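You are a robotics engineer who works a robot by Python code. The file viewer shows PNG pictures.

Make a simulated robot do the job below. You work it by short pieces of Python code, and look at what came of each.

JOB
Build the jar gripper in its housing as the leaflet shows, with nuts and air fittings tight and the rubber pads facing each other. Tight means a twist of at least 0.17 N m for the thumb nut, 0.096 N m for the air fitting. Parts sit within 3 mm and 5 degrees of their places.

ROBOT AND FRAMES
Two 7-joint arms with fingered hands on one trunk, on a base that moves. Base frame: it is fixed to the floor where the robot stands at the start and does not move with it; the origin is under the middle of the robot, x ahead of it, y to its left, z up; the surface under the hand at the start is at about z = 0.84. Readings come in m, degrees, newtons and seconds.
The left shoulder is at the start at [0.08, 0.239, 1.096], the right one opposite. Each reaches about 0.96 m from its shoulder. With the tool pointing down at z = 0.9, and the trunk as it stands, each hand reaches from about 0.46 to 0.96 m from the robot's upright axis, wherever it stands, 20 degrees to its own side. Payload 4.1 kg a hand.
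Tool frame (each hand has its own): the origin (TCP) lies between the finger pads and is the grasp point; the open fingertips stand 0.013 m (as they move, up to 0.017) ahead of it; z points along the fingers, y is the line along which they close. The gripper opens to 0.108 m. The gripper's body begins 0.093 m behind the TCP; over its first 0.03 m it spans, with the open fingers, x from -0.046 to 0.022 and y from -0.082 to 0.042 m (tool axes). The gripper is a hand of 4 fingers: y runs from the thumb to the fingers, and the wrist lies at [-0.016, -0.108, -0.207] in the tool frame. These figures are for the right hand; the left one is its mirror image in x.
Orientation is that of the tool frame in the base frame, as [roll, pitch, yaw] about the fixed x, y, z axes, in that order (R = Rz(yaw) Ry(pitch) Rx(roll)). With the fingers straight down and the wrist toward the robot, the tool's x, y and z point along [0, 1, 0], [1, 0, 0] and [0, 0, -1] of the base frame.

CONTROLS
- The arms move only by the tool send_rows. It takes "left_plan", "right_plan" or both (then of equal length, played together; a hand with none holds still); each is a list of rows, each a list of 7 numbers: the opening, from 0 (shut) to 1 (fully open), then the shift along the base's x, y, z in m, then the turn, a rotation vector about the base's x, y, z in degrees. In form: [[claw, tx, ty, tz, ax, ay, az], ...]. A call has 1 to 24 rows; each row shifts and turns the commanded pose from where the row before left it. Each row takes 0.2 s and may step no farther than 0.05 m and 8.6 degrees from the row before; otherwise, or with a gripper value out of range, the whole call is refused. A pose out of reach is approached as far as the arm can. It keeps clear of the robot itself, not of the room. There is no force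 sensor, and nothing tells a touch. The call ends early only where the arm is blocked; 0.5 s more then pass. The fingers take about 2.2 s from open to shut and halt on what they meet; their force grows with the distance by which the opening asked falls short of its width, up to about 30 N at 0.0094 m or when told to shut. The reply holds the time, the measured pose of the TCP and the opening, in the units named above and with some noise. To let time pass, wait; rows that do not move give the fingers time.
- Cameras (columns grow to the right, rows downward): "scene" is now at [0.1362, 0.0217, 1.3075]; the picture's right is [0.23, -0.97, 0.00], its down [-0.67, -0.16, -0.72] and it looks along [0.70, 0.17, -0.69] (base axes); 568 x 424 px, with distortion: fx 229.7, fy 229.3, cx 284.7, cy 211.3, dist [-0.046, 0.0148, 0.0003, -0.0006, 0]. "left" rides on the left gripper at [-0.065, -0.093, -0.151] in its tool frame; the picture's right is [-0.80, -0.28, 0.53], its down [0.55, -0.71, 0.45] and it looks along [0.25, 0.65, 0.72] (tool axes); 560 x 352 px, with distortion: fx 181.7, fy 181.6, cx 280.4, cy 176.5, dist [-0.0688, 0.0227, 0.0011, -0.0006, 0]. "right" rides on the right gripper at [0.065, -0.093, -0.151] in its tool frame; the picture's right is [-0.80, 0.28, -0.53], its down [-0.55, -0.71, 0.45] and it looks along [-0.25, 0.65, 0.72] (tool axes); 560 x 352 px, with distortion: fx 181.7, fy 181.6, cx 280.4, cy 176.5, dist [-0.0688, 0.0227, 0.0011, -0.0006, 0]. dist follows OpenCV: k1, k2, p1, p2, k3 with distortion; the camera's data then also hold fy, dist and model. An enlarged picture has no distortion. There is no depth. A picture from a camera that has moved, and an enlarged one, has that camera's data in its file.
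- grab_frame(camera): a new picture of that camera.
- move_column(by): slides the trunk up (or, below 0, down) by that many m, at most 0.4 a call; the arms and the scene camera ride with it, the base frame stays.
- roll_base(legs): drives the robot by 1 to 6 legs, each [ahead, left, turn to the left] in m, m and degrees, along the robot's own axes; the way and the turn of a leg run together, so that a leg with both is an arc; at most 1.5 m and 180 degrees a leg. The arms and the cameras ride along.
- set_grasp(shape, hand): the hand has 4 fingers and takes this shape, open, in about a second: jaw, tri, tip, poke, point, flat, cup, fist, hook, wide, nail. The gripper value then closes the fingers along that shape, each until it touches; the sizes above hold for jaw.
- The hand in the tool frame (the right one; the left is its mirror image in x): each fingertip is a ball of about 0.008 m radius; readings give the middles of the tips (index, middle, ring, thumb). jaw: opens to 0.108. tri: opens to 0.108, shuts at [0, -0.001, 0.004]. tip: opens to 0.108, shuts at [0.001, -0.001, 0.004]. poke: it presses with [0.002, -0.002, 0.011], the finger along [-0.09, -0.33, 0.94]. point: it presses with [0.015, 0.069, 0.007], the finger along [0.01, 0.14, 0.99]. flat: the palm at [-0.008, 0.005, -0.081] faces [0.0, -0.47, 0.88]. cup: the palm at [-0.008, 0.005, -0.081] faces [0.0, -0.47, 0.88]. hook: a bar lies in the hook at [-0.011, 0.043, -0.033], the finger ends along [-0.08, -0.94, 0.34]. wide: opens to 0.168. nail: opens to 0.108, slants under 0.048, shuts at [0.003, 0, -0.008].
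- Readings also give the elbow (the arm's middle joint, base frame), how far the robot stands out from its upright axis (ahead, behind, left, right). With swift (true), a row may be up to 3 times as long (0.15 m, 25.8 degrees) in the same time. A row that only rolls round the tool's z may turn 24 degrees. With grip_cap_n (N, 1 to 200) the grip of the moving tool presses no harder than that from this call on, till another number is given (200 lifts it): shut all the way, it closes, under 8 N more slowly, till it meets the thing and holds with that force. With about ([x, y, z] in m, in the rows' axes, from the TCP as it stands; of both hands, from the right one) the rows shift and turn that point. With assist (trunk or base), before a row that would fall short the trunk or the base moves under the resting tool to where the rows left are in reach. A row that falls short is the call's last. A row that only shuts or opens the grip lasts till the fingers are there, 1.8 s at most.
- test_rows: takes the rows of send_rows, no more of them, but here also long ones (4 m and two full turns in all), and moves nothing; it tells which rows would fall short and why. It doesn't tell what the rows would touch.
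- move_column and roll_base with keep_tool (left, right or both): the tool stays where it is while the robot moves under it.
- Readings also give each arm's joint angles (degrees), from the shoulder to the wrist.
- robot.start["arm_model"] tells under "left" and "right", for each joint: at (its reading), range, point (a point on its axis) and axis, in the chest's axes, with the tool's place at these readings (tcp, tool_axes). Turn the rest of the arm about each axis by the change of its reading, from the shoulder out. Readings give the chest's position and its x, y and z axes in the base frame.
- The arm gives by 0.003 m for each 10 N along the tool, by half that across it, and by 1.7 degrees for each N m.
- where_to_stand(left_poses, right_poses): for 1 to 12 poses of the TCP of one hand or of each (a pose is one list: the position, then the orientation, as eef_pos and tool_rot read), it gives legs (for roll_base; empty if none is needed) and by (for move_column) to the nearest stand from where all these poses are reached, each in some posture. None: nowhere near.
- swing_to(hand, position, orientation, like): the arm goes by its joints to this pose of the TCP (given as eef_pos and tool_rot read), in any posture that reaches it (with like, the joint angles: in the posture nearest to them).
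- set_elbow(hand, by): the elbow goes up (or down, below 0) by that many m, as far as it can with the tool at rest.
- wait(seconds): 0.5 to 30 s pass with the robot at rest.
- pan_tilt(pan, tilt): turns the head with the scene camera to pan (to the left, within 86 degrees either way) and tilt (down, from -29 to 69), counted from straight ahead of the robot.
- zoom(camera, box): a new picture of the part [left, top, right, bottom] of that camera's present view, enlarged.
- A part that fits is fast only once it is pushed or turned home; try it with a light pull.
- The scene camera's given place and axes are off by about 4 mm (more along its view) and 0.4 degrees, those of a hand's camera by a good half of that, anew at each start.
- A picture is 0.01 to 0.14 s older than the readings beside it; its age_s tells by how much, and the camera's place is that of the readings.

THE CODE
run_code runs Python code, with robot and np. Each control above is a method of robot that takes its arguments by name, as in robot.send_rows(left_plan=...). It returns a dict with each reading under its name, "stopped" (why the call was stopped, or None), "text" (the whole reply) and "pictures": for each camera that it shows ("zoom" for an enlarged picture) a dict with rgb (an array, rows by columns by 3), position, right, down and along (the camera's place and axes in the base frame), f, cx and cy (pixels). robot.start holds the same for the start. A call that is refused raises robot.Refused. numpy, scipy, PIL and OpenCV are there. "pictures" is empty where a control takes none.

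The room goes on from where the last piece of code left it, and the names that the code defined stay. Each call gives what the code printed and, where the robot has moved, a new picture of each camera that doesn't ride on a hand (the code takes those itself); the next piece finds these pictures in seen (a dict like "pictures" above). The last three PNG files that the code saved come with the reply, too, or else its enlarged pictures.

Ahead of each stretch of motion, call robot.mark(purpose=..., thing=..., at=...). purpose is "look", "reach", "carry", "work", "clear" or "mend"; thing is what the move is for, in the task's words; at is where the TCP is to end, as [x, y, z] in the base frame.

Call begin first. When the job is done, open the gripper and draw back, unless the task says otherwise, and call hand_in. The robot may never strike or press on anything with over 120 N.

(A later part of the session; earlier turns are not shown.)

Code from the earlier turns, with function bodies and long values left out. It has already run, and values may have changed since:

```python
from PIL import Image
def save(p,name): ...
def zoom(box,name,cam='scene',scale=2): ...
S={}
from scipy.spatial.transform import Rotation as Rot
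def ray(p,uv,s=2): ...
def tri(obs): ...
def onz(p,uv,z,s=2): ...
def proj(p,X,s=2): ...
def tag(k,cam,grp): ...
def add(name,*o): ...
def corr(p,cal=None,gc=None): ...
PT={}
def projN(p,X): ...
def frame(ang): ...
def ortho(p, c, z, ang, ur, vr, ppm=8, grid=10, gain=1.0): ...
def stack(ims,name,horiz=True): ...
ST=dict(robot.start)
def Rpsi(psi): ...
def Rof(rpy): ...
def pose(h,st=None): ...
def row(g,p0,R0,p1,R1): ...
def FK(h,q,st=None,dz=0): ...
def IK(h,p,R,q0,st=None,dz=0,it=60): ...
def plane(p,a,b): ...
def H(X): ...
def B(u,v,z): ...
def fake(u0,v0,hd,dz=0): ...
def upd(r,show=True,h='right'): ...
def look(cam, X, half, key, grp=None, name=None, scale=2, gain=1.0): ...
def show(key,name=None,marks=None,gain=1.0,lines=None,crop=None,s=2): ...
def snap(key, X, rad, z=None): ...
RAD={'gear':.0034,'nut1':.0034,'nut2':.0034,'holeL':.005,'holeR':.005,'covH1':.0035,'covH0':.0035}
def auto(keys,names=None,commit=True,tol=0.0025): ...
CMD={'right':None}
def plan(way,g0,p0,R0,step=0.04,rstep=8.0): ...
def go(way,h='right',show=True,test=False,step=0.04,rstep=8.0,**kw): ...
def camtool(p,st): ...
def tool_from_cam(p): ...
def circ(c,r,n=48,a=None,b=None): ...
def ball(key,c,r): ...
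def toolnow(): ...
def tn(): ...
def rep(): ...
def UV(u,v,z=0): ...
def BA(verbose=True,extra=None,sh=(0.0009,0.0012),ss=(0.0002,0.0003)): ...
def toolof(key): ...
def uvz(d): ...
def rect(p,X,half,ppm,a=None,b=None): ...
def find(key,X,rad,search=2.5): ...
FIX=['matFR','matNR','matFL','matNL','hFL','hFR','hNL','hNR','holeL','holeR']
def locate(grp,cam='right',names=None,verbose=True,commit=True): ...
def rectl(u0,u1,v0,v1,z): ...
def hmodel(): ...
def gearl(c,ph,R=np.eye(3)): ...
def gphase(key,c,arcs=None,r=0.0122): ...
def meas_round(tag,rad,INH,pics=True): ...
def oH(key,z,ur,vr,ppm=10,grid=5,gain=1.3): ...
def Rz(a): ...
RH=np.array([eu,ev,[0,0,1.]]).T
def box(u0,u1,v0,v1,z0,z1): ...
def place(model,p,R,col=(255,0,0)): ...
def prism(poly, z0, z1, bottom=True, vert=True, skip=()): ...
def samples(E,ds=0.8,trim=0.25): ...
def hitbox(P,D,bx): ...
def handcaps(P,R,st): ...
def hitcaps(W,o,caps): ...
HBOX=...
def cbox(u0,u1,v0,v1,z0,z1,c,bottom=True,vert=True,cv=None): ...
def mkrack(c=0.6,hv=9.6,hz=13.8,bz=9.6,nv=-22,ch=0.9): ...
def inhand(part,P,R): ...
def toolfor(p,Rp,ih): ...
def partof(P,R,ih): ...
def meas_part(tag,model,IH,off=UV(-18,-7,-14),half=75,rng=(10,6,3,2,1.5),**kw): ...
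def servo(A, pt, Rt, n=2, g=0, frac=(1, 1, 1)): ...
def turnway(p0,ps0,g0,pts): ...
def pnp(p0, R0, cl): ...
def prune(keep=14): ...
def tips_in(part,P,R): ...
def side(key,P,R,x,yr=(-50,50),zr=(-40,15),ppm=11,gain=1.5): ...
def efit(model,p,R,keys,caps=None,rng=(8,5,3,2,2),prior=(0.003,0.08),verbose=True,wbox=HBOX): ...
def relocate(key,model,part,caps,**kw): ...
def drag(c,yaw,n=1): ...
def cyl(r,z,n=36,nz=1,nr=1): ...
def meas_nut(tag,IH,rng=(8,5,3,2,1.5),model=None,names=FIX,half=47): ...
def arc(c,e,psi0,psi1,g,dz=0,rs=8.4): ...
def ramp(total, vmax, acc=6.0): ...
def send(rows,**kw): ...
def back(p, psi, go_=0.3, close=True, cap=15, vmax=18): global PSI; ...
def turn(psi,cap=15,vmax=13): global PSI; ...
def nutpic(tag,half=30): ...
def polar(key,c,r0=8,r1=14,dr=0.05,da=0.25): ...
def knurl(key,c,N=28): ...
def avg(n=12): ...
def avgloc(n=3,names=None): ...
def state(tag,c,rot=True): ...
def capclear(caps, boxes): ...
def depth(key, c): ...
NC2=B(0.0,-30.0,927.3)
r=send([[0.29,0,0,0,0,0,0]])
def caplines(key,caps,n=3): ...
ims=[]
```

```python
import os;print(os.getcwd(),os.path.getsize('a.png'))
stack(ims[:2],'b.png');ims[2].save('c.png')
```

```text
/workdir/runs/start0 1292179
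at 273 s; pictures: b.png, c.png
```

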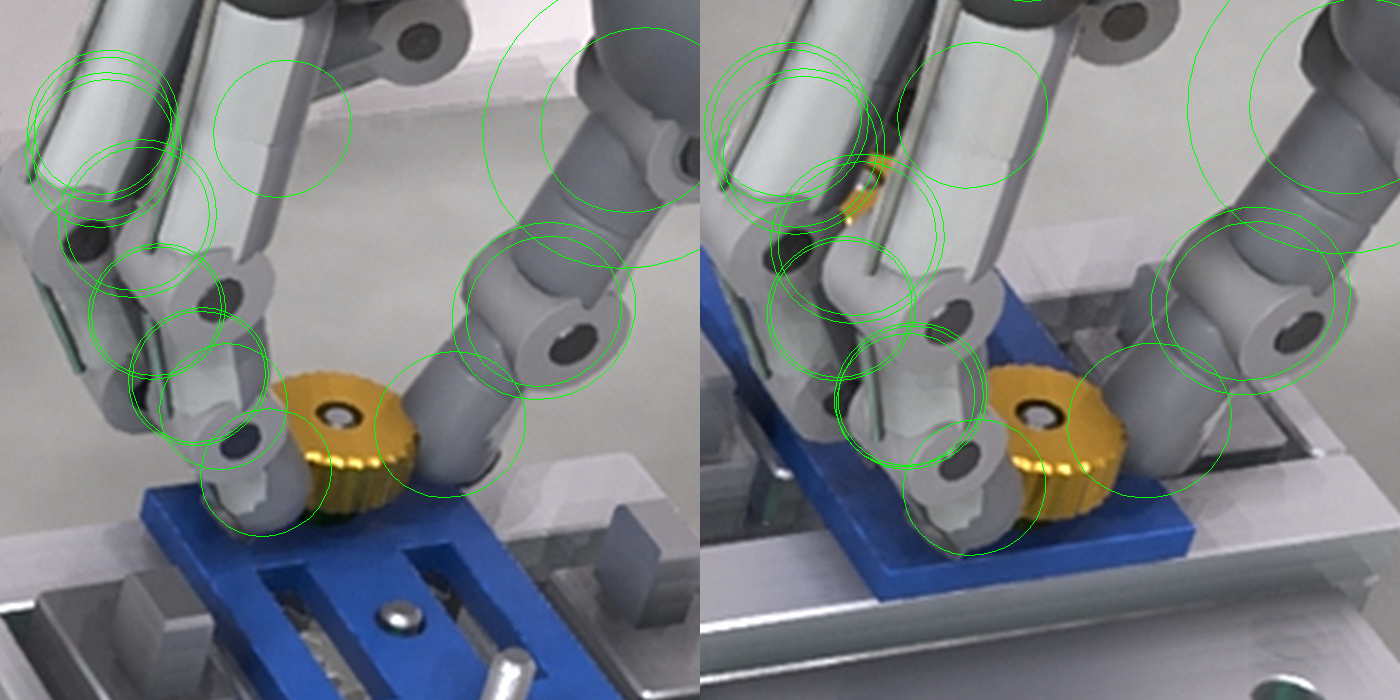

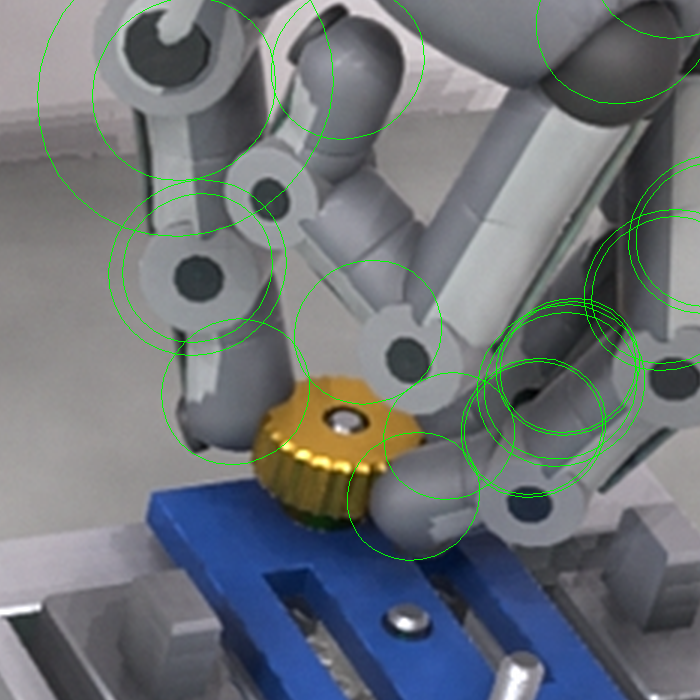

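```python
def rayT(t,u,v,cam='s'):
    q=corr(S[cam+t]);P_,R_=toolof('r'+t+'_f');d=q['along']+q['right']*(u-q['cx'])/q['f']+q['down']*(v-q['cy'])/q['f']
    return 1000*R_.T@(q['position']-P_),R_.T@d/np.linalg.norm(d)
def tri2(rs):
    Am=sum(np.eye(3)-np.outer(d,d) for o,d in rs);b=sum((np.eye(3)-np.outer(d,d))@o for o,d in rs);x=np.linalg.solve(Am,b)
    return x.round(1),[round(float(np.linalg.norm(np.cross(x-o,d))),1) for o,d in rs]
def onx(r,x):o,d=r;return (o+d*(x-o[0])/d[0]).round(1)
c3=lambda u,v:((u+500)/3,(v+150)/3)
for nm,a,b in (('mDIP',c3(528,505),None),('mPIP',c3(673,378),None),('tIP',c3(198,278),None),('tMCP',c3(166,47),None),('rPIP',c3(407,360),None)):
    r_=rayT('60',*a);print(nm,[onx(r_,x) for x in (-12,-17,-22,-35)])
for nm,a in (('iDIP',c3(239,440)),('iPIP',c3(221,299)),('tIP',c3(574,343))):
    r_=rayT('58',*a);print(nm,[onx(r_,x) for x in (-12,-17,-22,-35)])
print(tri2([rayT('60',*c3(528,505)),rayT('58',*c3(135,410))]),tri2([rayT('60',*c3(673,378)),rayT('58',*c3(85,243))]),tri2([rayT('60',*c3(198,278)),rayT('58',*c3(574,343))]))
print(S['s60']['st']['right_fingertips'],S['s58']['st']['right_fingertips'])
stack([show('s55a',s=3,gain=1.3,crop=(400,0,1100,700)),show('s54',s=3,gain=1.3,crop=(550,150,1250,850))],'a.png')
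```

```text
mDIP [array([-12. ,  33.5,  -4.3]), array([-17. ,  34.6,  -7.7]), array([-22. ,  35.6, -11.2]), array([-35. ,  38.4, -20.2])]
mPIP [array([-12. ,  47.4, -31.9]), array([-17. ,  48.4, -35.1]), array([-22. ,  49.3, -38.3]), array([-35. ,  51.7, -46.6])]
tIP [array([-12. , -22.5, -22.1]), array([-17. , -21. , -25.3]), array([-22. , -19.4, -28.6]), array([-35. , -15.3, -37.2])]
tMCP [array([-12. , -34.8, -56.3]), array([-17. , -33.1, -59.3]), array([-22. , -31.5, -62.2]), array([-35. , -27.1, -70. ])]
rPIP [array([-12. ,  10.7, -20.6]), array([-17. ,  12. , -23.9]), array([-22. ,  13.3, -27.2]), array([-35. ,  16.5, -35.8])]
iDIP [array([-12. ,   9.5,  12.6]), array([-17. ,   7.3,  16.2]), array([-22. ,   5.1,  19.8]), array([-35. ,  -0.6,  29.2])]
iPIP [array([-12. ,  17.7, -13.5]), array([-17. ,  15.6, -10.2]), array([-22. ,  13.5,  -6.8]), array([-35.,   8.,   2.])]
tIP [array([-12. , -40.3,  -2.2]), array([-17. , -42.9,   1.3]), array([-22. , -45.6,   4.8]), array([-35. , -52.5,  13.8])]
(array([-4.3, 31.2,  0.7]), [0.7, 0.7]) (array([ -5.4,  44.8, -28.4]), [1.6, 1.6]) (array([  4.4, -29.5, -12.6]), [2.2, 2.2])
[[0.0097, 0.0143, 0.0038], [-0.0075, 0.0158, 0.0041], [-0.0274, -0.0042, -0.0715], [0.0001, -0.0167, 0.0026]] [[0.0089, 0.0135, 0.0036], [-0.0096, 0.0146, 0.0043], [-0.0275, -0.0044, -0.0711], [0.0001, -0.0178, 0.003]]
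at 273 s; pictures: a.png
```

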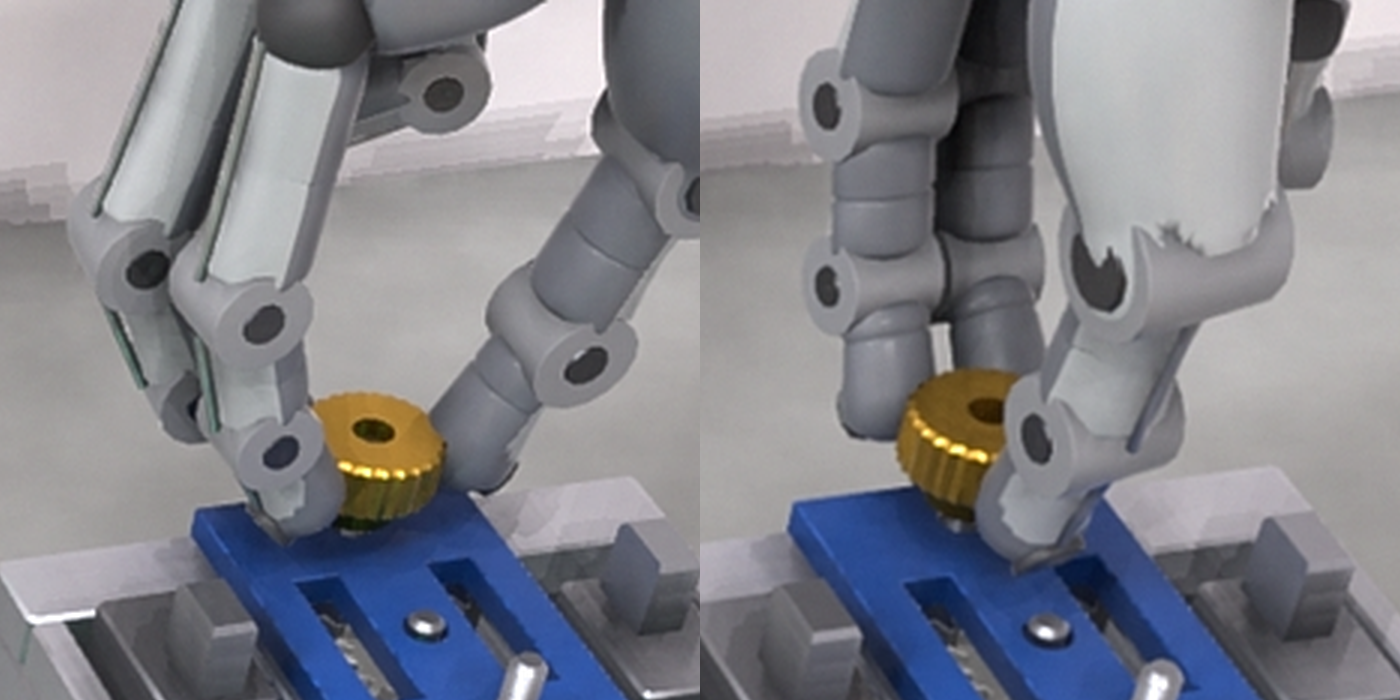

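```python
def hexp(af):
    r=af/2/np.cos(np.pi/6);return [(r*np.cos(a),r*np.sin(a)) for a in np.radians(np.arange(0,360,60))]
def mkfit(rt=7.0,rb=3.0,tr=3.0,rc=7.5,zh=-14.0,zb=-24.0,af=17.0,stub=None):
    E=cyl(rt,0)+cyl(rb,0,n=20,nr=-1)+cyl(rt,-tr,nz=0)+cyl(rc,zh,nz=0)+prism(hexp(af),zb,zh)
    if stub:E+=cyl(stub[0],zb-stub[1],nz=0)
    L=[[a,b] for a,b,_,_ in E]
    return (samples(E,0.7),[(-5.3,5.3,-5.3,5.3,zh,-0.3),(-7,7,-6.5,6.5,zb,zh)]),L
MFIT,FITL=mkfit()
FP={}
for k,a0 in (('fitL',0),('fitR',0)):
    best=None
    for a0 in (0,15,30,45):
        print(a0,end=' ');A=efit(MFIT,PT[k],RH@Rz(a0),['s81'],rng=(8,5,3,2),prior=(0.0007,[0.001,0.001,0.3]),wbox=[])
        FP[k,a0]=A
show('s81','a.png',s=3,gain=1.3,lines=place(FITL,*FP['fitL',15])+place(FITL,*FP['fitR',15]),crop=(350,300,1350,900))
```

```text
0 fit [-240.1 -129.6  873.7] rot uvz [ 0.   -0.    0.32] n [161] med 0.27 inl 0.56
15 fit [-240.1 -129.6  873.7] rot uvz [ 0.   -0.    0.46] n [161] med 0.4 inl 0.65
30 fit [-240.3 -129.7  873.6] rot uvz [ 0.    0.   26.31] n [124] med 0.67 inl 0.53
45 fit [-240.1 -129.6  873.7] rot uvz [ 0.   -0.   60.26] n [163] med 0.31 inl 0.6
0 fit [-190.  -129.7  873.7] rot uvz [ 0.   -0.    0.78] n [139] med 0.44 inl 0.61
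15 fit [-190.  -129.7  873.7] rot uvz [ 0.   -0.    1.49] n [143] med 0.67 inl 0.52
30 fit [-190.2 -129.8  873.6] rot uvz [ 0.   -0.   12.32] n [123] med 0.72 inl 0.47
45 fit [-190.  -129.7  873.7] rot uvz [ 0.   -0.   60.66] n [145] med 0.5 inl 0.6
at 273 s; pictures: a.png
```

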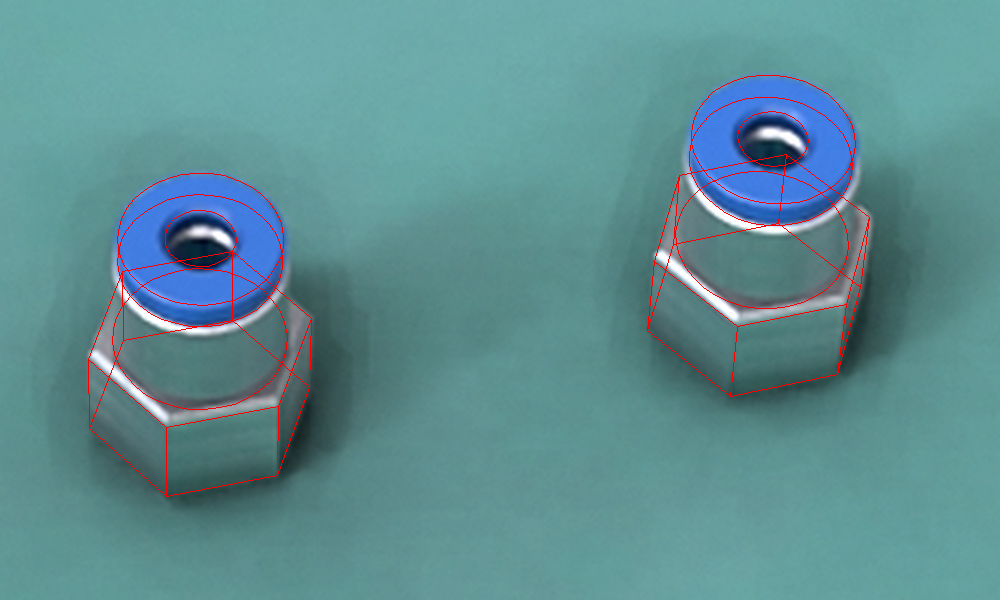

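```python
PS3=-125
way=[(B(-1.8,-29.8,948),Rpsi(-201),0.29),(B(-25,-42,962),Rpsi(-192),0.27),(B(-150,-110,945),Rpsi(-143),0.25),(B(-185,-127,918),Rpsi(-129),0.25),(B(-191.3,-128.8,897),Rpsi(PS3),0.25,2)]
go(way+[(B(-191.3,-128.8,869),Rpsi(PS3),0.25)],test=True)
robot.mark(purpose='reach',thing='air fitting',at=list(map(float,B(-190.2,-129.8,871))))
r=go(way,rstep=8.4);PSI=PS3
def caps2(P,R,st):
    t=np.array(st['right_fingertips'])*1000;C=[]
    th=t[3];ip=th+[0,-8,-23];C+=[(th,ip,9.5),(ip+[-9,0,0],ip+[9,0,0],10),(ip,np.array([-4,min(-38,th[1]-20),-54]),11),(np.array([-4,min(-38,th[1]-20),-54]),np.array([-6,-45,-95]),19)]
    for i in range(3):
        f=t[i]
        if f[2]>-15:
            a=np.radians(np.interp(f[1],[8,16,25,62],[63,58,50,15]));d=f+22*np.array([0,np.sin(a),-np.cos(a)]);pp=np.array([f[0],np.interp(f[1],[8,16,25,62],[45,48.4,52,66]),-36])
            C+=[(f,d,8.7),(d,pp,9.5),(pp,np.array([f[0],30,-85]),10)]
        else: C+=[(f,np.array([f[0],-8,-48]),9),(np.array([f[0],-8,-48]),np.array([f[0],15,-32]),10),(np.array([f[0],15,-32]),np.array([f[0],35,-80]),10)]
    return [(P+R@a/1000,P+R@b/1000,r/1000) for a,b,r in C]
handcaps0=handcaps
def meas_fit(tag,g=None,IH=None,model=None,prior=(0.002,[0.04,0.04,0.15]),rng=(8,5,3,2,1.5),half=55,wbox=None,scene=True):
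    P,R=locate('r'+tag,names=FIX,commit=False)
    if g is None:g=partof(P,R,IH)
    c=g[0]-[0,0,0.010];look('right',c,half,'r'+tag);look('scene',c,42,'s'+tag);locate('s'+tag,'scene',names=FIX,commit=False,verbose=False)
    A=efit(model or MFIT,*g,['r'+tag]+(['s'+tag] if scene else []),caps2(P,R,ST),rng=rng,prior=prior,wbox=HBOX if wbox is None else wbox)
    print('  axis',(RH.T@A[1][:,2]*57.3).round(1)[:2],'in hand',(1000*R.T@(A[0]-P)).round(1))
    stack([show('r'+tag,s=1,gain=1.3,lines=place(FITL,*A)),show('s'+tag,s=1,gain=1.3,lines=place(FITL,*A))],'a.png')
    return P,R,A
P,R,A=meas_fit('82',g=(B(-190.1,-129.8,873.6),RH),prior=(0.002,[0.001,0.001,0.1]))
```

```text
15 every row is in reach
right fingertips at the last pose, as now bent (base frame): [[0.499, 0.07, 0.867], [0.483, 0.081, 0.867], [0.486, 0.115, 0.932], [0.516, 0.115, 0.868]]
t 276.8 stop None H [-189.6 -129.6  898.2] rot [179.9, 0.0, -34.9] psi -124.9 w 0.0277 elbow [  18.8 -150.7 1235.9] q [103.9, 44.3, -105.7, 100.0, -58.1, 96.9, 22.0]
  tips [[9.2, 20.9, 2.8], [-9.1, 21.5, 4.4], [-25.9, -8.0, -60.0], [-0.7, -22.8, 2.2]]
  cmd [-191.3 -128.8  897. ] meas-cmd [-0.4 -1.9  1.2]
r82 {'matFR': 0.3, 'hFL': 0.5, 'hNL': 0.4, 'holeL': 0.3, 'holeR': 0.2} shift [-1.  -0.5  0.6] sd [0.2 0.2 0.1]
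   tool [-191.5 -128.8  900. ] tool-cmd [-0.18 -0.04  3.04] eef-tool [ 1.93 -0.76 -1.84] rot [-0.13  0.08  0.07]
fit [-190.2 -129.8  874.3] rot uvz [-0.    0.    0.29] n [130, 112] med 0.37 inl 0.71
  axis [0. 0.] in hand [ 0.3  1.5 25.8]
at 277 s; pictures: scene, a.png
```

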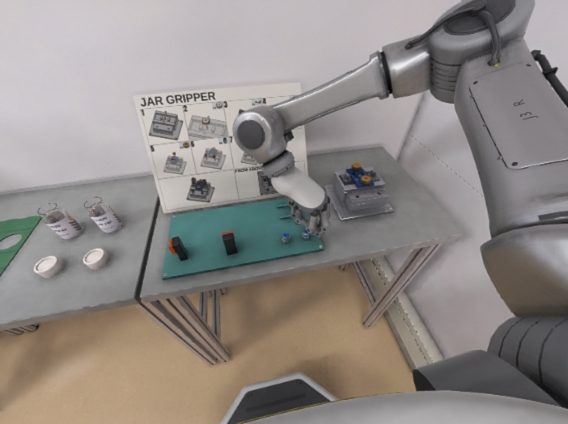

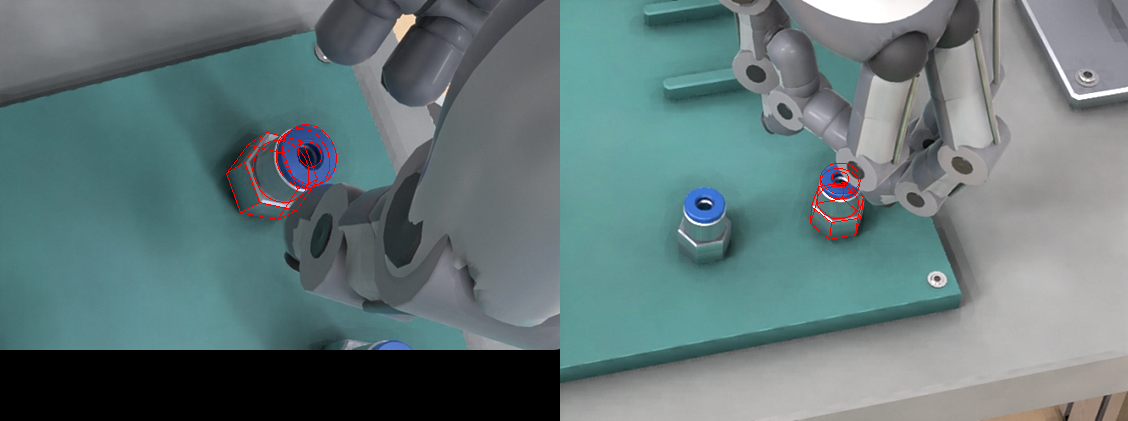

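```python
Rg=Rpsi(PS3)
r=go([(B(-191.0,-128.9,877),Rg,0.24),(B(-191.0,-128.9,869.0),Rg,0.24,2)],step=0.012)
P,R,A=meas_fit('83',g=(B(-190.1,-129.8,873.6),RH),prior=(0.002,[0.001,0.001,0.1]))
ih=1000*R.T@(A[0]-P)
if np.abs(ih[:2]-[0,1]).max()<2 and -4.5<ih[2]<-1:
    r=send([[0,0,0,0,0,0,0]],grip_cap_n=15);CMD['right']=(*CMD['right'][:2],0);upd(r)
    P,R,A=meas_fit('84',g=A)
```

```text
t 278.0 stop None H [-190.2 -129.8  871.6] rot [179.8, 0.0, -34.9] psi -124.9 w 0.0265 elbow [  17.1 -143.9 1219.6] q [102.0, 42.8, -107.5, 99.6, -59.8, 94.1, 22.2]
  tips [[9.2, 20.9, 2.8], [-9.1, 21.5, 4.4], [-25.9, -8.0, -60.0], [-0.8, -21.0, 3.7]]
  cmd [-191.  -128.9  869. ] meas-cmd [-0.7 -1.   2.6]
r83 {'matFR': 0.2, 'hNL': 0.5, 'holeL': 0.6, 'holeR': 0.9} shift [-0.4 -0.4  0.8] sd [0.2 0.2 0.1]
   tool [-190.9 -129.8  870.9] tool-cmd [ 0.08 -0.94  1.9 ] eef-tool [0.72 0.07 0.7 ] rot [-0.05  0.06  0.1 ]
fit [-190.2 -130.   873.9] rot uvz [-0.   -0.   -0.39] n [114, 18] med 0.51 inl 0.67
  axis [-0.  0.] in hand [ 0.4  0.6 -3. ]
t 279.3 stop None H [-190.2 -129.7  871.9] rot [179.9, 0.0, -34.9] psi -124.9 w 0.0078 elbow [  17.1 -143.9 1219.6] q [102.0, 42.8, -107.5, 99.6, -59.8, 94.2, 22.2]
  tips [[9.8, 10.6, 3.8], [-9.3, 10.7, 4.8], [-27.0, -8.2, -61.1], [-0.3, -13.0, 2.9]]
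r84 {'matFR': 0.2, 'hNL': 0.5, 'holeL': 0.6, 'holeR': 0.9} shift [-0.3 -0.4  0.8] sd [0.2 0.2 0.1]
   tool [-190.9 -129.7  871.3] tool-cmd [ 0.13 -0.82  2.28] eef-tool [0.69 0.05 0.62] rot [-0.03  0.03  0.09]
fit [-190.  -130.1  874.2] rot uvz [ 0.85  0.98 -0.1 ] n [70, 11] med 0.23 inl 0.77
  axis [ 1.  -0.8] in hand [ 0.4  0.8 -2.9]
at 279 s; pictures: scene, a.png
```

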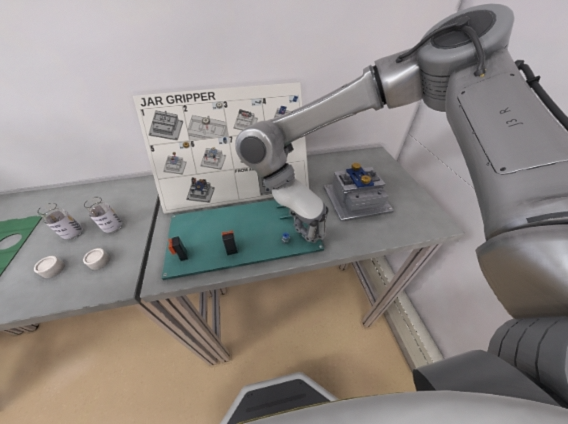

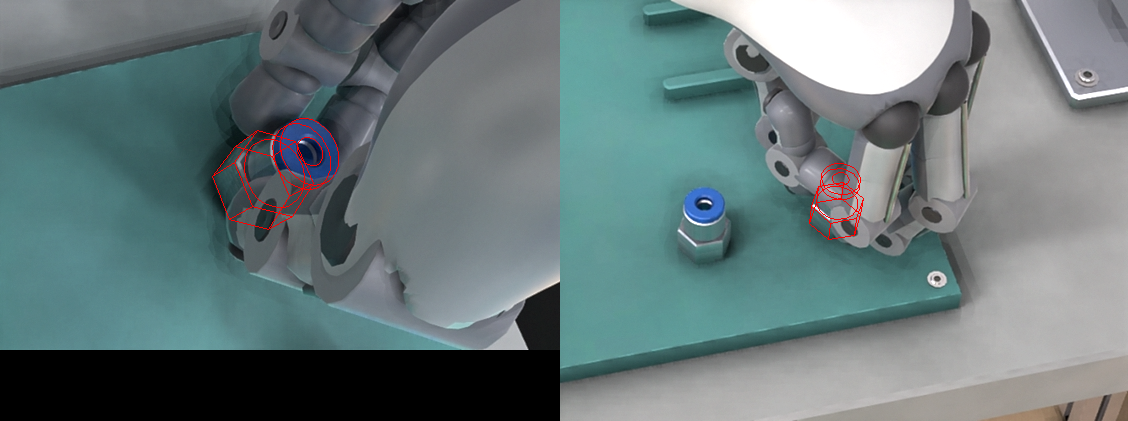

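```python
IH=inhand((A[0],RH),P,R)
robot.mark(purpose='carry',thing='air fitting',at=list(map(float,B(-32.1,-62.1,921))))
r=go([(B(-191.0,-128.9,881),Rg,0,2),(B(-191.0,-128.9,900),Rg,0,2)])
P,R,A=meas_fit('85',IH=IH)
```

```text
t 280.6 stop None H [-188.9 -130.6  901.7] rot [-180.0, 0.0, -34.9] psi -124.9 w 0.0058 elbow [  20.7 -153.4 1239.1] q [104.4, 44.6, -106.0, 100.4, -57.9, 96.7, 22.0]
  tips [[10.8, 9.2, 4.1], [-8.5, 10.9, 5.2], [-26.9, -4.4, -71.2], [1.3, -10.9, 2.7]]
  cmd [-191.  -128.9  900. ] meas-cmd [-1.2 -2.4  1.7]
r85 {'matFR': 0.5, 'hFL': 0.6, 'hNL': 0.2, 'holeL': 0.2, 'holeR': 0.5} shift [ 0.5 -0.3  1.3] sd [0.2 0.2 0.1]
   tool [-189.9 -130.5  902.2] tool-cmd [ 1.11 -1.6   2.24] eef-tool [ 0.96 -0.06 -0.54] rot [-0.09 -0.02  0.07]
fit [-187.6 -131.3  905.9] rot uvz [ 0.37  0.97 -4.01] n [27, 19] med 0.38 inl 0.74
  axis [ 1.  -0.4] in hand [ 1.1  2.1 -3.7]
at 281 s; pictures: scene, a.png
```

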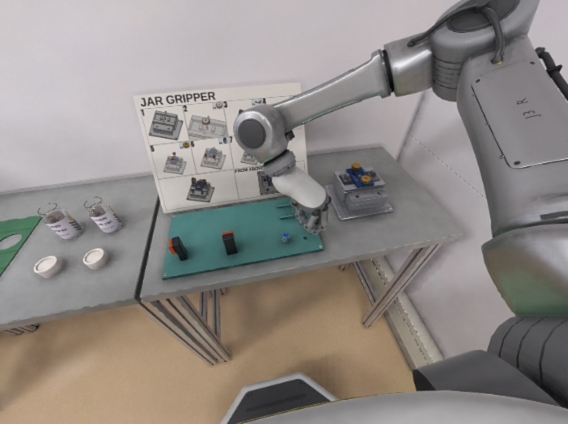

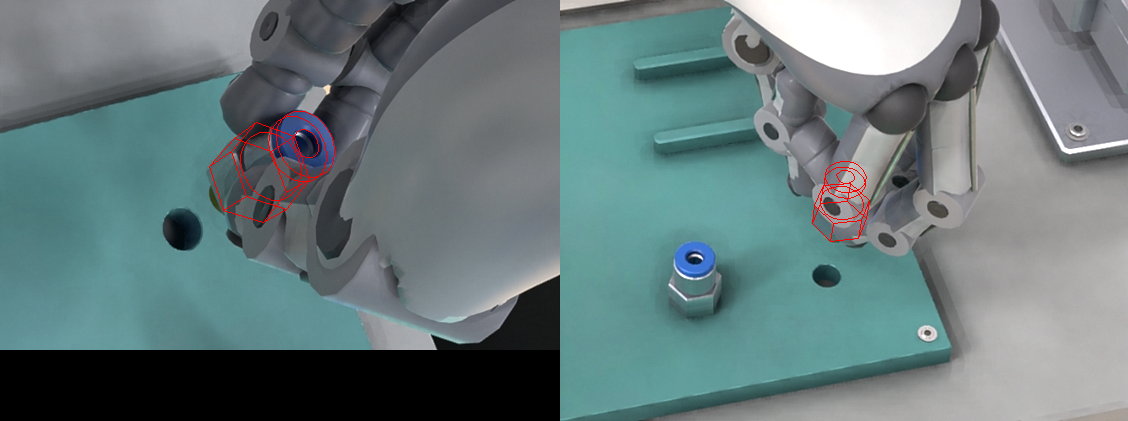

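```python
c=A[0]-[0,0,0.016]
look('right',c,32,'r85z','r85');look('scene',c,25,'s85z','s85');look('left',c,30,'l85z')
stack([show('r85z',s=1,gain=1.8),show('s85z',s=1,gain=1.8),show('l85z',s=1,gain=1.5)],'b.png')
show('r85z','a.png',s=2,gain=2.0,lines=place(FITL,*A))
```

```text
at 281 s; pictures: b.png, a.png
```

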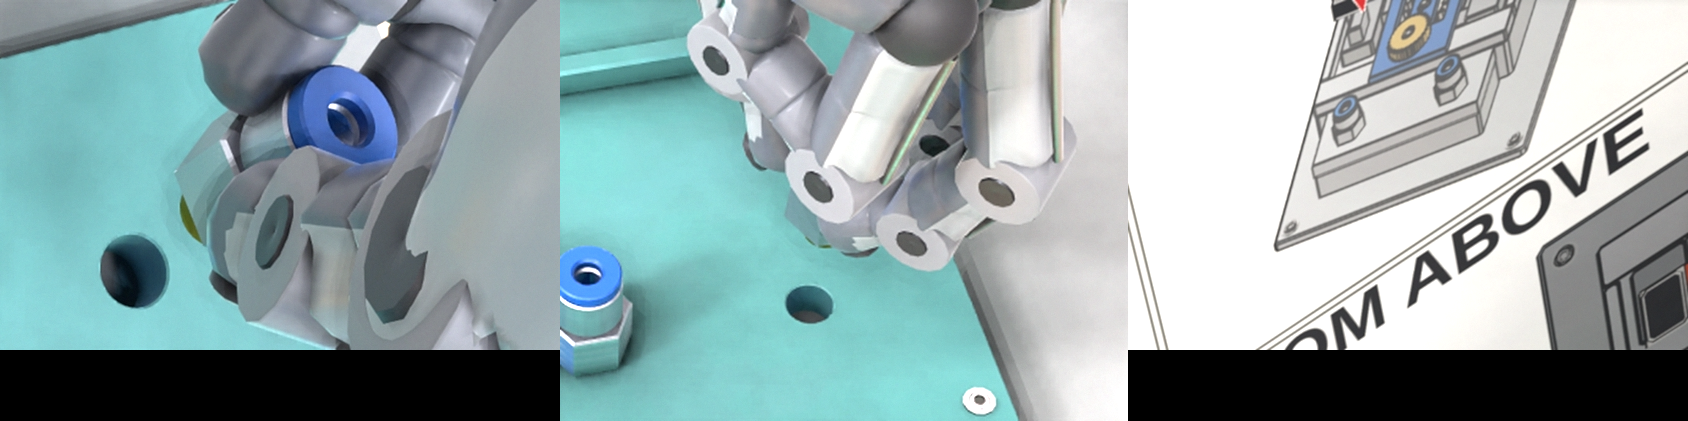

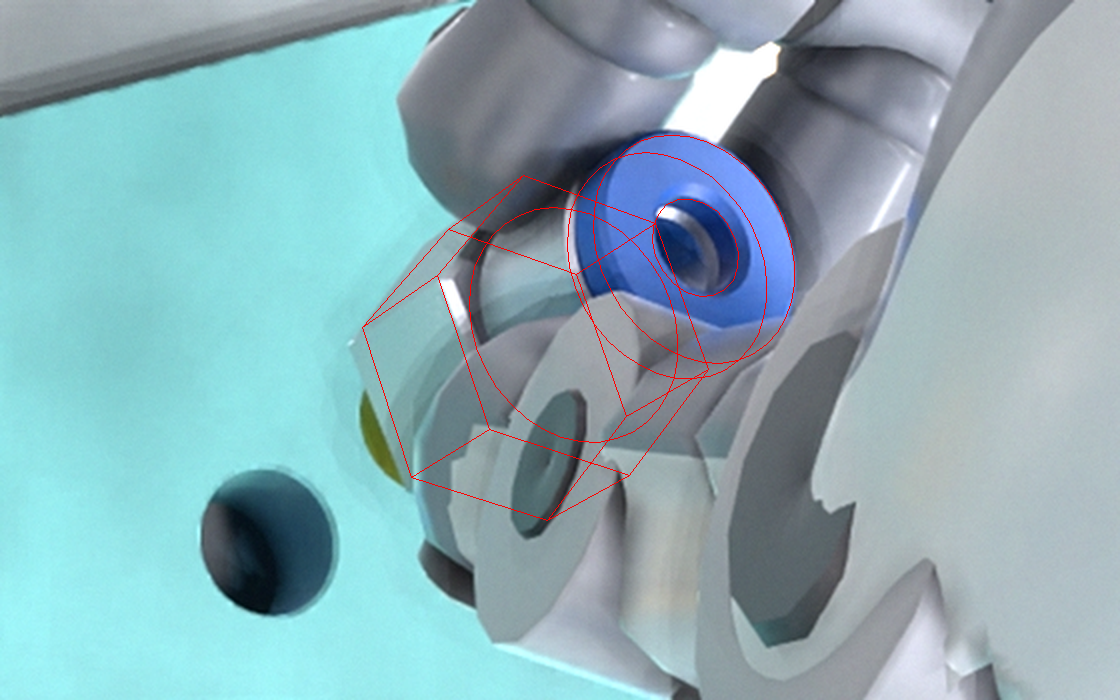

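```python
IH=inhand(A,P,R)
PS4=-88;Rg=Rpsi(PS4)
r=go([(B(-175,-120,930),Rpsi(-120),0),(B(-140,-105,947),Rpsi(-112),0),(B(-55,-70,947),Rpsi(-92),0),(B(-37,-64,941),Rg,0),(B(-35.3,-62.8,932),Rg,0,2)]);PSI=PS4
P,R,A=meas_fit('86',IH=IH)
c=A[0]-[0,0,0.020]
look('right',c,36,'r86z','r86');look('scene',c,25,'s86z','s86')
HL=[circ(PT['holeL'],0.005)]
stack([show('r86z',s=2,gain=1.5,lines=place(FITL,*A)+HL,crop=(100,0,900,700)),show('s86z',s=2,gain=1.5,lines=place(FITL,*A)+HL,crop=(250,50,950,750))],'b.png')
```

```text
t 282.9 stop None H [-33.3 -63.  933.4] rot [179.7, 0.1, 1.8] psi -88.2 w 0.0057 elbow [ 114.9 -222.8 1279.8] q [109.8, 62.3, -110.8, 104.3, -83.9, 100.0, -25.2]
  tips [[10.8, 9.2, 4.1], [-9.2, 12.0, 4.0], [-26.9, -4.4, -71.2], [1.3, -10.9, 2.7]]
  cmd [-35.3 -62.8 932. ] meas-cmd [ 0.2 -2.   1.4]
r86 {'hFL': 0.2, 'hNL': 0.3, 'holeR': 0.4} shift [ 0.4  0.2 -0.6] sd [0.3 0.2 0.2]
   tool [-34.6 -63.5 933.5] tool-cmd [ 0.69 -0.65  1.52] eef-tool [ 1.26  0.44 -0.12] rot [-0.18  0.09 -0.3 ]
fit [-32.4 -62.8 937.1] rot uvz [ 1.47  2.79 35.8 ] n [44, 102] med 0.43 inl 0.67
  axis [ 2.8 -1.5] in hand [ 1.   2.1 -3.6]
at 283 s; pictures: scene, a.png, b.png
```

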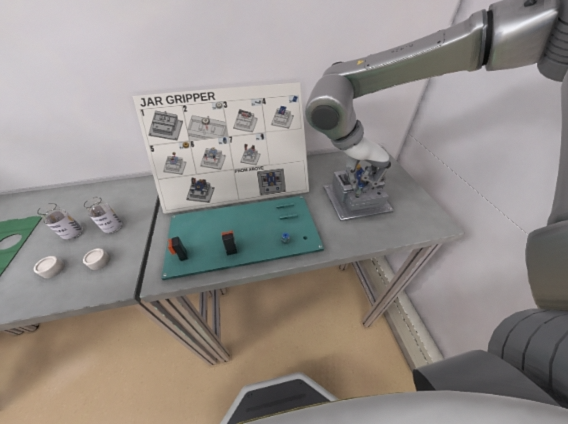

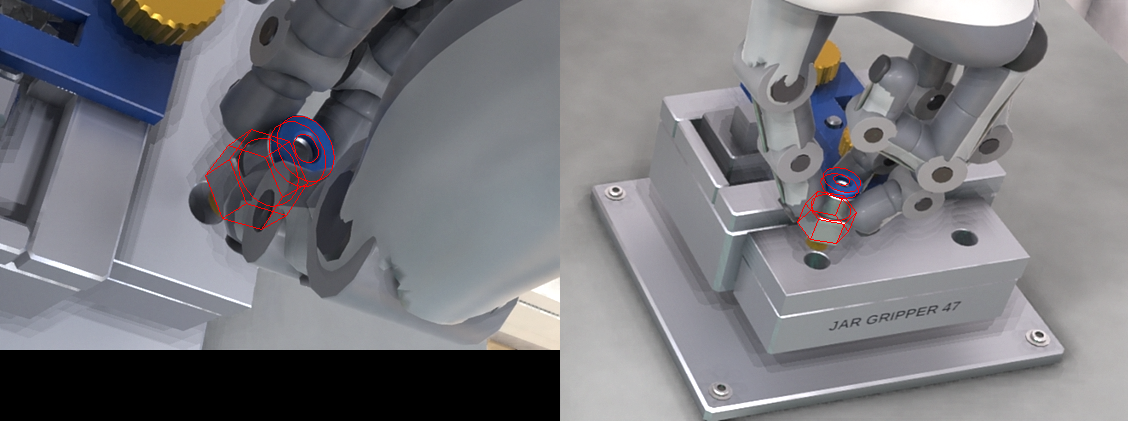

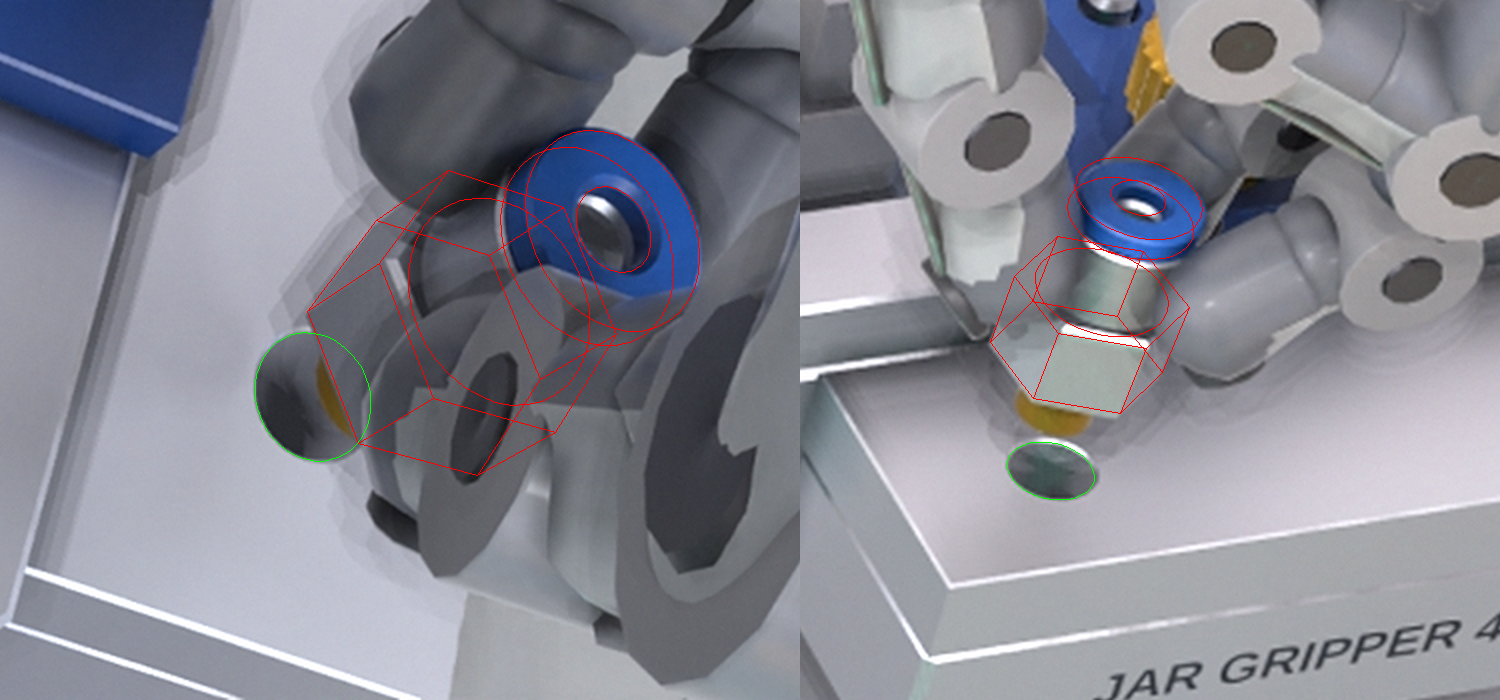

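```python
cp=caps2(P,R,ST);cps=[(a,b,r*0.85) for a,b,r in cp]
res=[]
for st_ in ((4.3,7),(4.3,8),(4.8,8),(4.3,9)):
    M_,L_=mkfit(stub=st_);print(st_,end=' ')
    A_=efit(M_,*A,['r86z','s86z'],cps,rng=(8,5,3,2),prior=(0.003,[0.15,0.15,0.2]));res.append((A_,L_))
    print('   axis',(RH.T@A_[1][:,2]*57.3).round(1)[:2],'stub',H(A_[0]+A_[1]@[0,0,-(24+st_[1])/1000]))
A_,L_=res[1]
stack([show('r86z',s=3,gain=1.5,lines=place(L_,*A_)+HL,crop=(500,150,1250,850)),show('s86z',s=3,gain=1.5,lines=place(L_,*A_)+HL,crop=(600,250,1150,950))],'b.png')
```

```text
(4.3, 7) fit [-32.1 -63.  936.6] rot uvz [ 1.9   4.05 35.53] n [60, 123] med 0.5 inl 0.6
   axis [ 4.  -1.9] stub [-34.3 -62.  905.7]
(4.3, 8) fit [-32.1 -63.1 936.6] rot uvz [ 2.08  3.86 35.57] n [69, 132] med 0.4 inl 0.64
   axis [ 3.9 -2.1] stub [-34.3 -61.9 904.7]
(4.8, 8) fit [-32.2 -63.  936.8] rot uvz [ 1.81  3.6  35.65] n [67, 130] med 0.65 inl 0.54
   axis [ 3.6 -1.8] stub [-34.2 -62.  904.9]
(4.3, 9) fit [-32.1 -63.  936.6] rot uvz [ 1.93  3.92 35.42] n [63, 128] med 0.55 inl 0.57
   axis [ 3.9 -1.9] stub [-34.4 -61.9 903.7]
at 283 s; pictures: b.png
```

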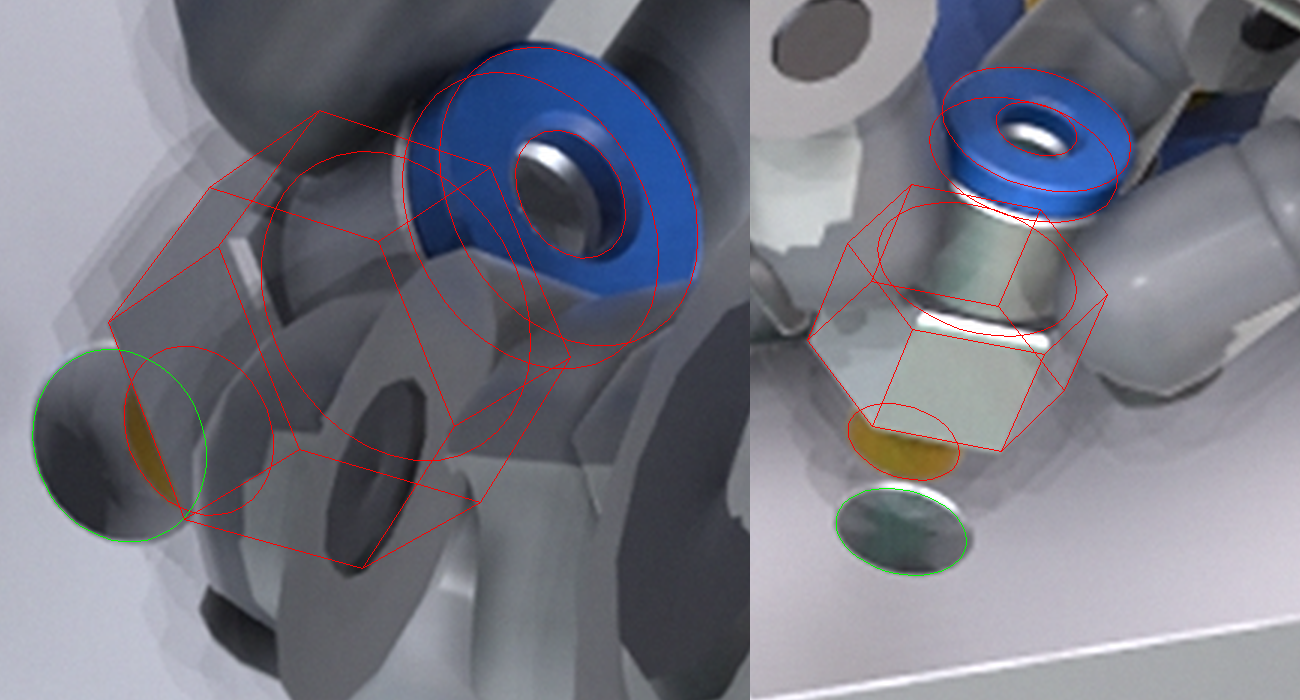

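```python
MFIT,FITL=mkfit(stub=(4.3,8));A=res[1][0]
def upright(Rp):
    z=Rp[:,2];ax=np.cross(z,[0,0,1.]);return Rot.from_rotvec(ax/np.linalg.norm(ax)*np.arccos(z[2])).as_matrix()@Rp
def meas_fit(tag,g=None,IH=None,prior=(0.003,[0.08,0.08,0.2]),rng=(8,5,3,2),hole=None):
    P,R=locate('r'+tag,names=FIXN,commit=False)
    if g is None:g=partof(P,R,IH)
    c=g[0]-[0,0,0.016];look('right',c,40,'r'+tag);look('scene',c,32,'s'+tag);locate('s'+tag,'scene',names=FIXN,commit=False,verbose=False)
    A=efit(MFIT,*g,['r'+tag,'s'+tag],[(a,b,r*0.85) for a,b,r in caps2(P,R,ST)],rng=rng,prior=prior,wbox=HBOX+[(-50,50,-84,-40,860,895.2)])
    print('  axis',(RH.T@A[1][:,2]*57.3).round(1)[:2],'stub',H(A[0]+A[1]@[0,0,-0.032]),'in hand',(1000*R.T@(A[0]-P)).round(1))
    L=place(FITL,*A)+([circ(PT[hole],0.005)] if hole else [])
    stack([show('r'+tag,s=2,gain=1.4,lines=L,crop=(150,0,900,700)),show('s'+tag,s=2,gain=1.4,lines=L,crop=(230,70,930,770))],'a.png')
    return P,R,A
FIXN=[k for k in FIX if k!='holeL']
IH=inhand(A,P,R)
r=servo(A,B(-32.1,-62.1,929.3),upright(A[1]),n=3)
P,R,A=meas_fit('87',IH=IH,hole='holeL')
```

```text
t 284.0 stop None H [-32.6 -62.  926.1] rot [175.6, 1.7, 2.1] psi -87.8 w 0.0058 elbow [  98.2 -209.  1276. ] q [109.2, 59.3, -112.0, 102.6, -84.4, 102.3, -25.6]
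  tips [[10.8, 9.2, 4.1], [-9.2, 12.0, 4.0], [-26.9, -4.4, -71.2], [1.3, -10.9, 2.7]]
  cmd [-34.9 -62.  924.4] meas-cmd [ 0.4 -2.3  1.7]
r87 {'hFL': 0.3, 'hNL': 0.6} shift [-1.8  1.1 -0. ] sd [0.3 0.2 0.2]
   tool [-33.2 -62.5 926.3] tool-cmd [ 1.71 -0.52  1.88] eef-tool [ 0.59  0.47 -0.23] rot [-0.25  0.24  0.23]
fit [-30.9 -62.1 929.5] rot uvz [ 0.13  0.23 36.11] n [64, 146] med 0.44 inl 0.7
  axis [ 0.2 -0.1] stub [-31.  -62.  897.5] in hand [ 0.7  2.5 -3. ]
at 284 s; pictures: scene, a.png
```

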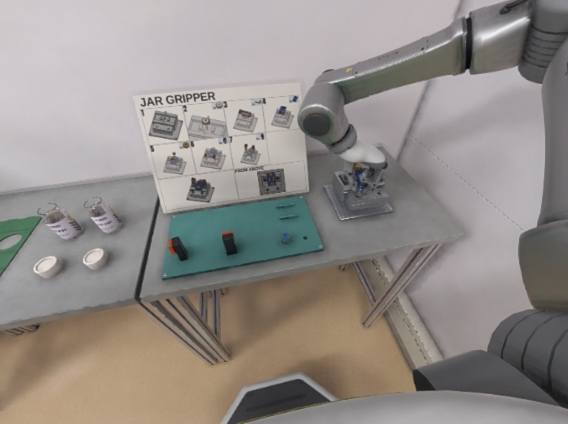

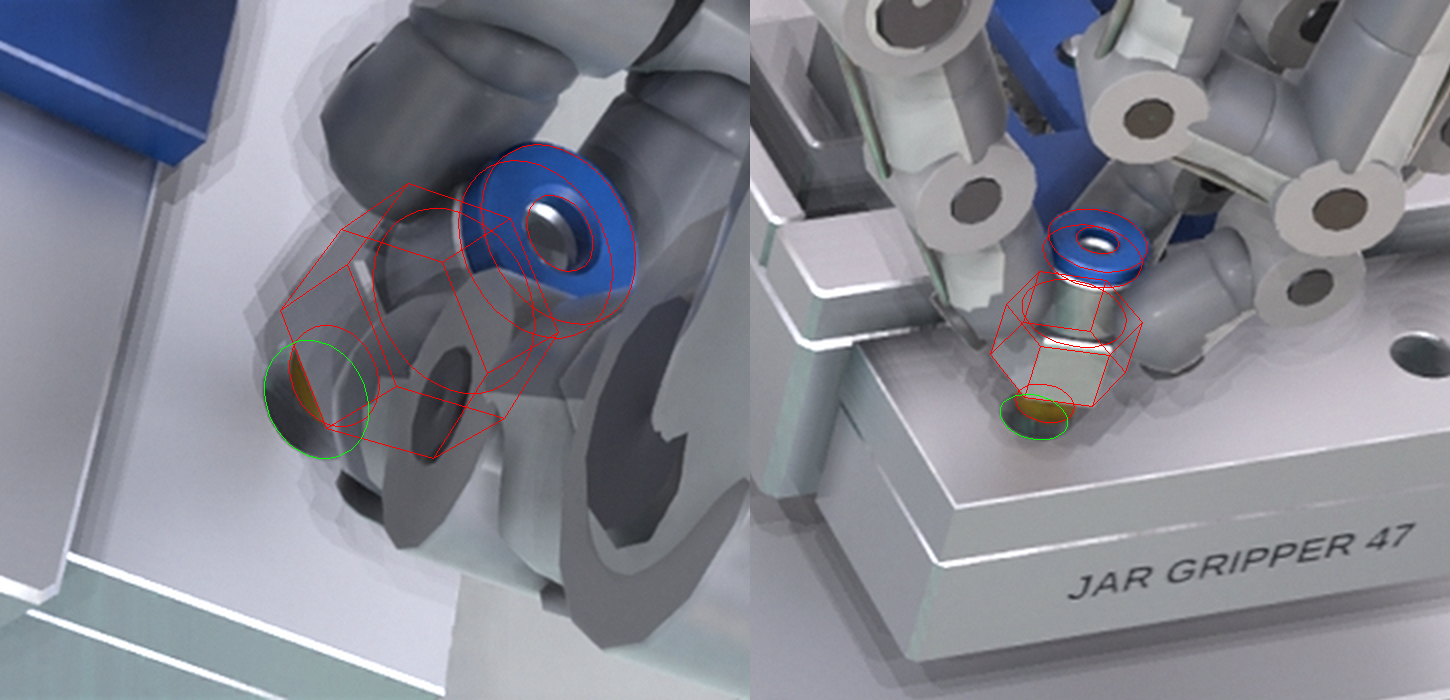

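```python
IH=inhand(A,P,R)
p,Rc,_=CMD['right']
r=go([(p+UV(-1.0,-0.1,-1.0),Rc,0,1),(p+UV(-1.0,-0.1,-7.5),Rc,0,4)])
P,R,A=meas_fit('88',IH=IH,hole='holeL')
```

```text
t 285.5 stop None H [-32.5 -62.3 921.1] rot [175.5, 1.6, 2.2] psi -87.7 w 0.0057 elbow [  97.4 -205.  1276.7] q [109.6, 58.6, -113.3, 102.6, -84.1, 101.2, -25.1]
  tips [[10.8, 9.2, 4.1], [-9.2, 12.0, 4.0], [-26.9, -4.4, -71.2], [0.6, -12.5, 2.9]]
  cmd [-35.9 -62.1 916.9] meas-cmd [ 0.6 -3.4  4.2]
r88 {'hFL': 0.1, 'hNL': 0.1} shift [-0.2  0.9 -0.7] sd [0.3 0.2 0.2]
   tool [-34.3 -62.8 920.5] tool-cmd [ 1.62 -0.71  3.58] eef-tool [1.83 0.53 0.57] rot [-0.33  0.13  0.18]
fit [-32.3 -61.9 923.7] rot uvz [-0.22 -0.44 36.3 ] n [68, 126] med 0.43 inl 0.57
  axis [-0.4  0.2] stub [-32.  -62.  891.7] in hand [ 1.2  2.1 -3.1]
at 286 s; pictures: scene, a.png
```

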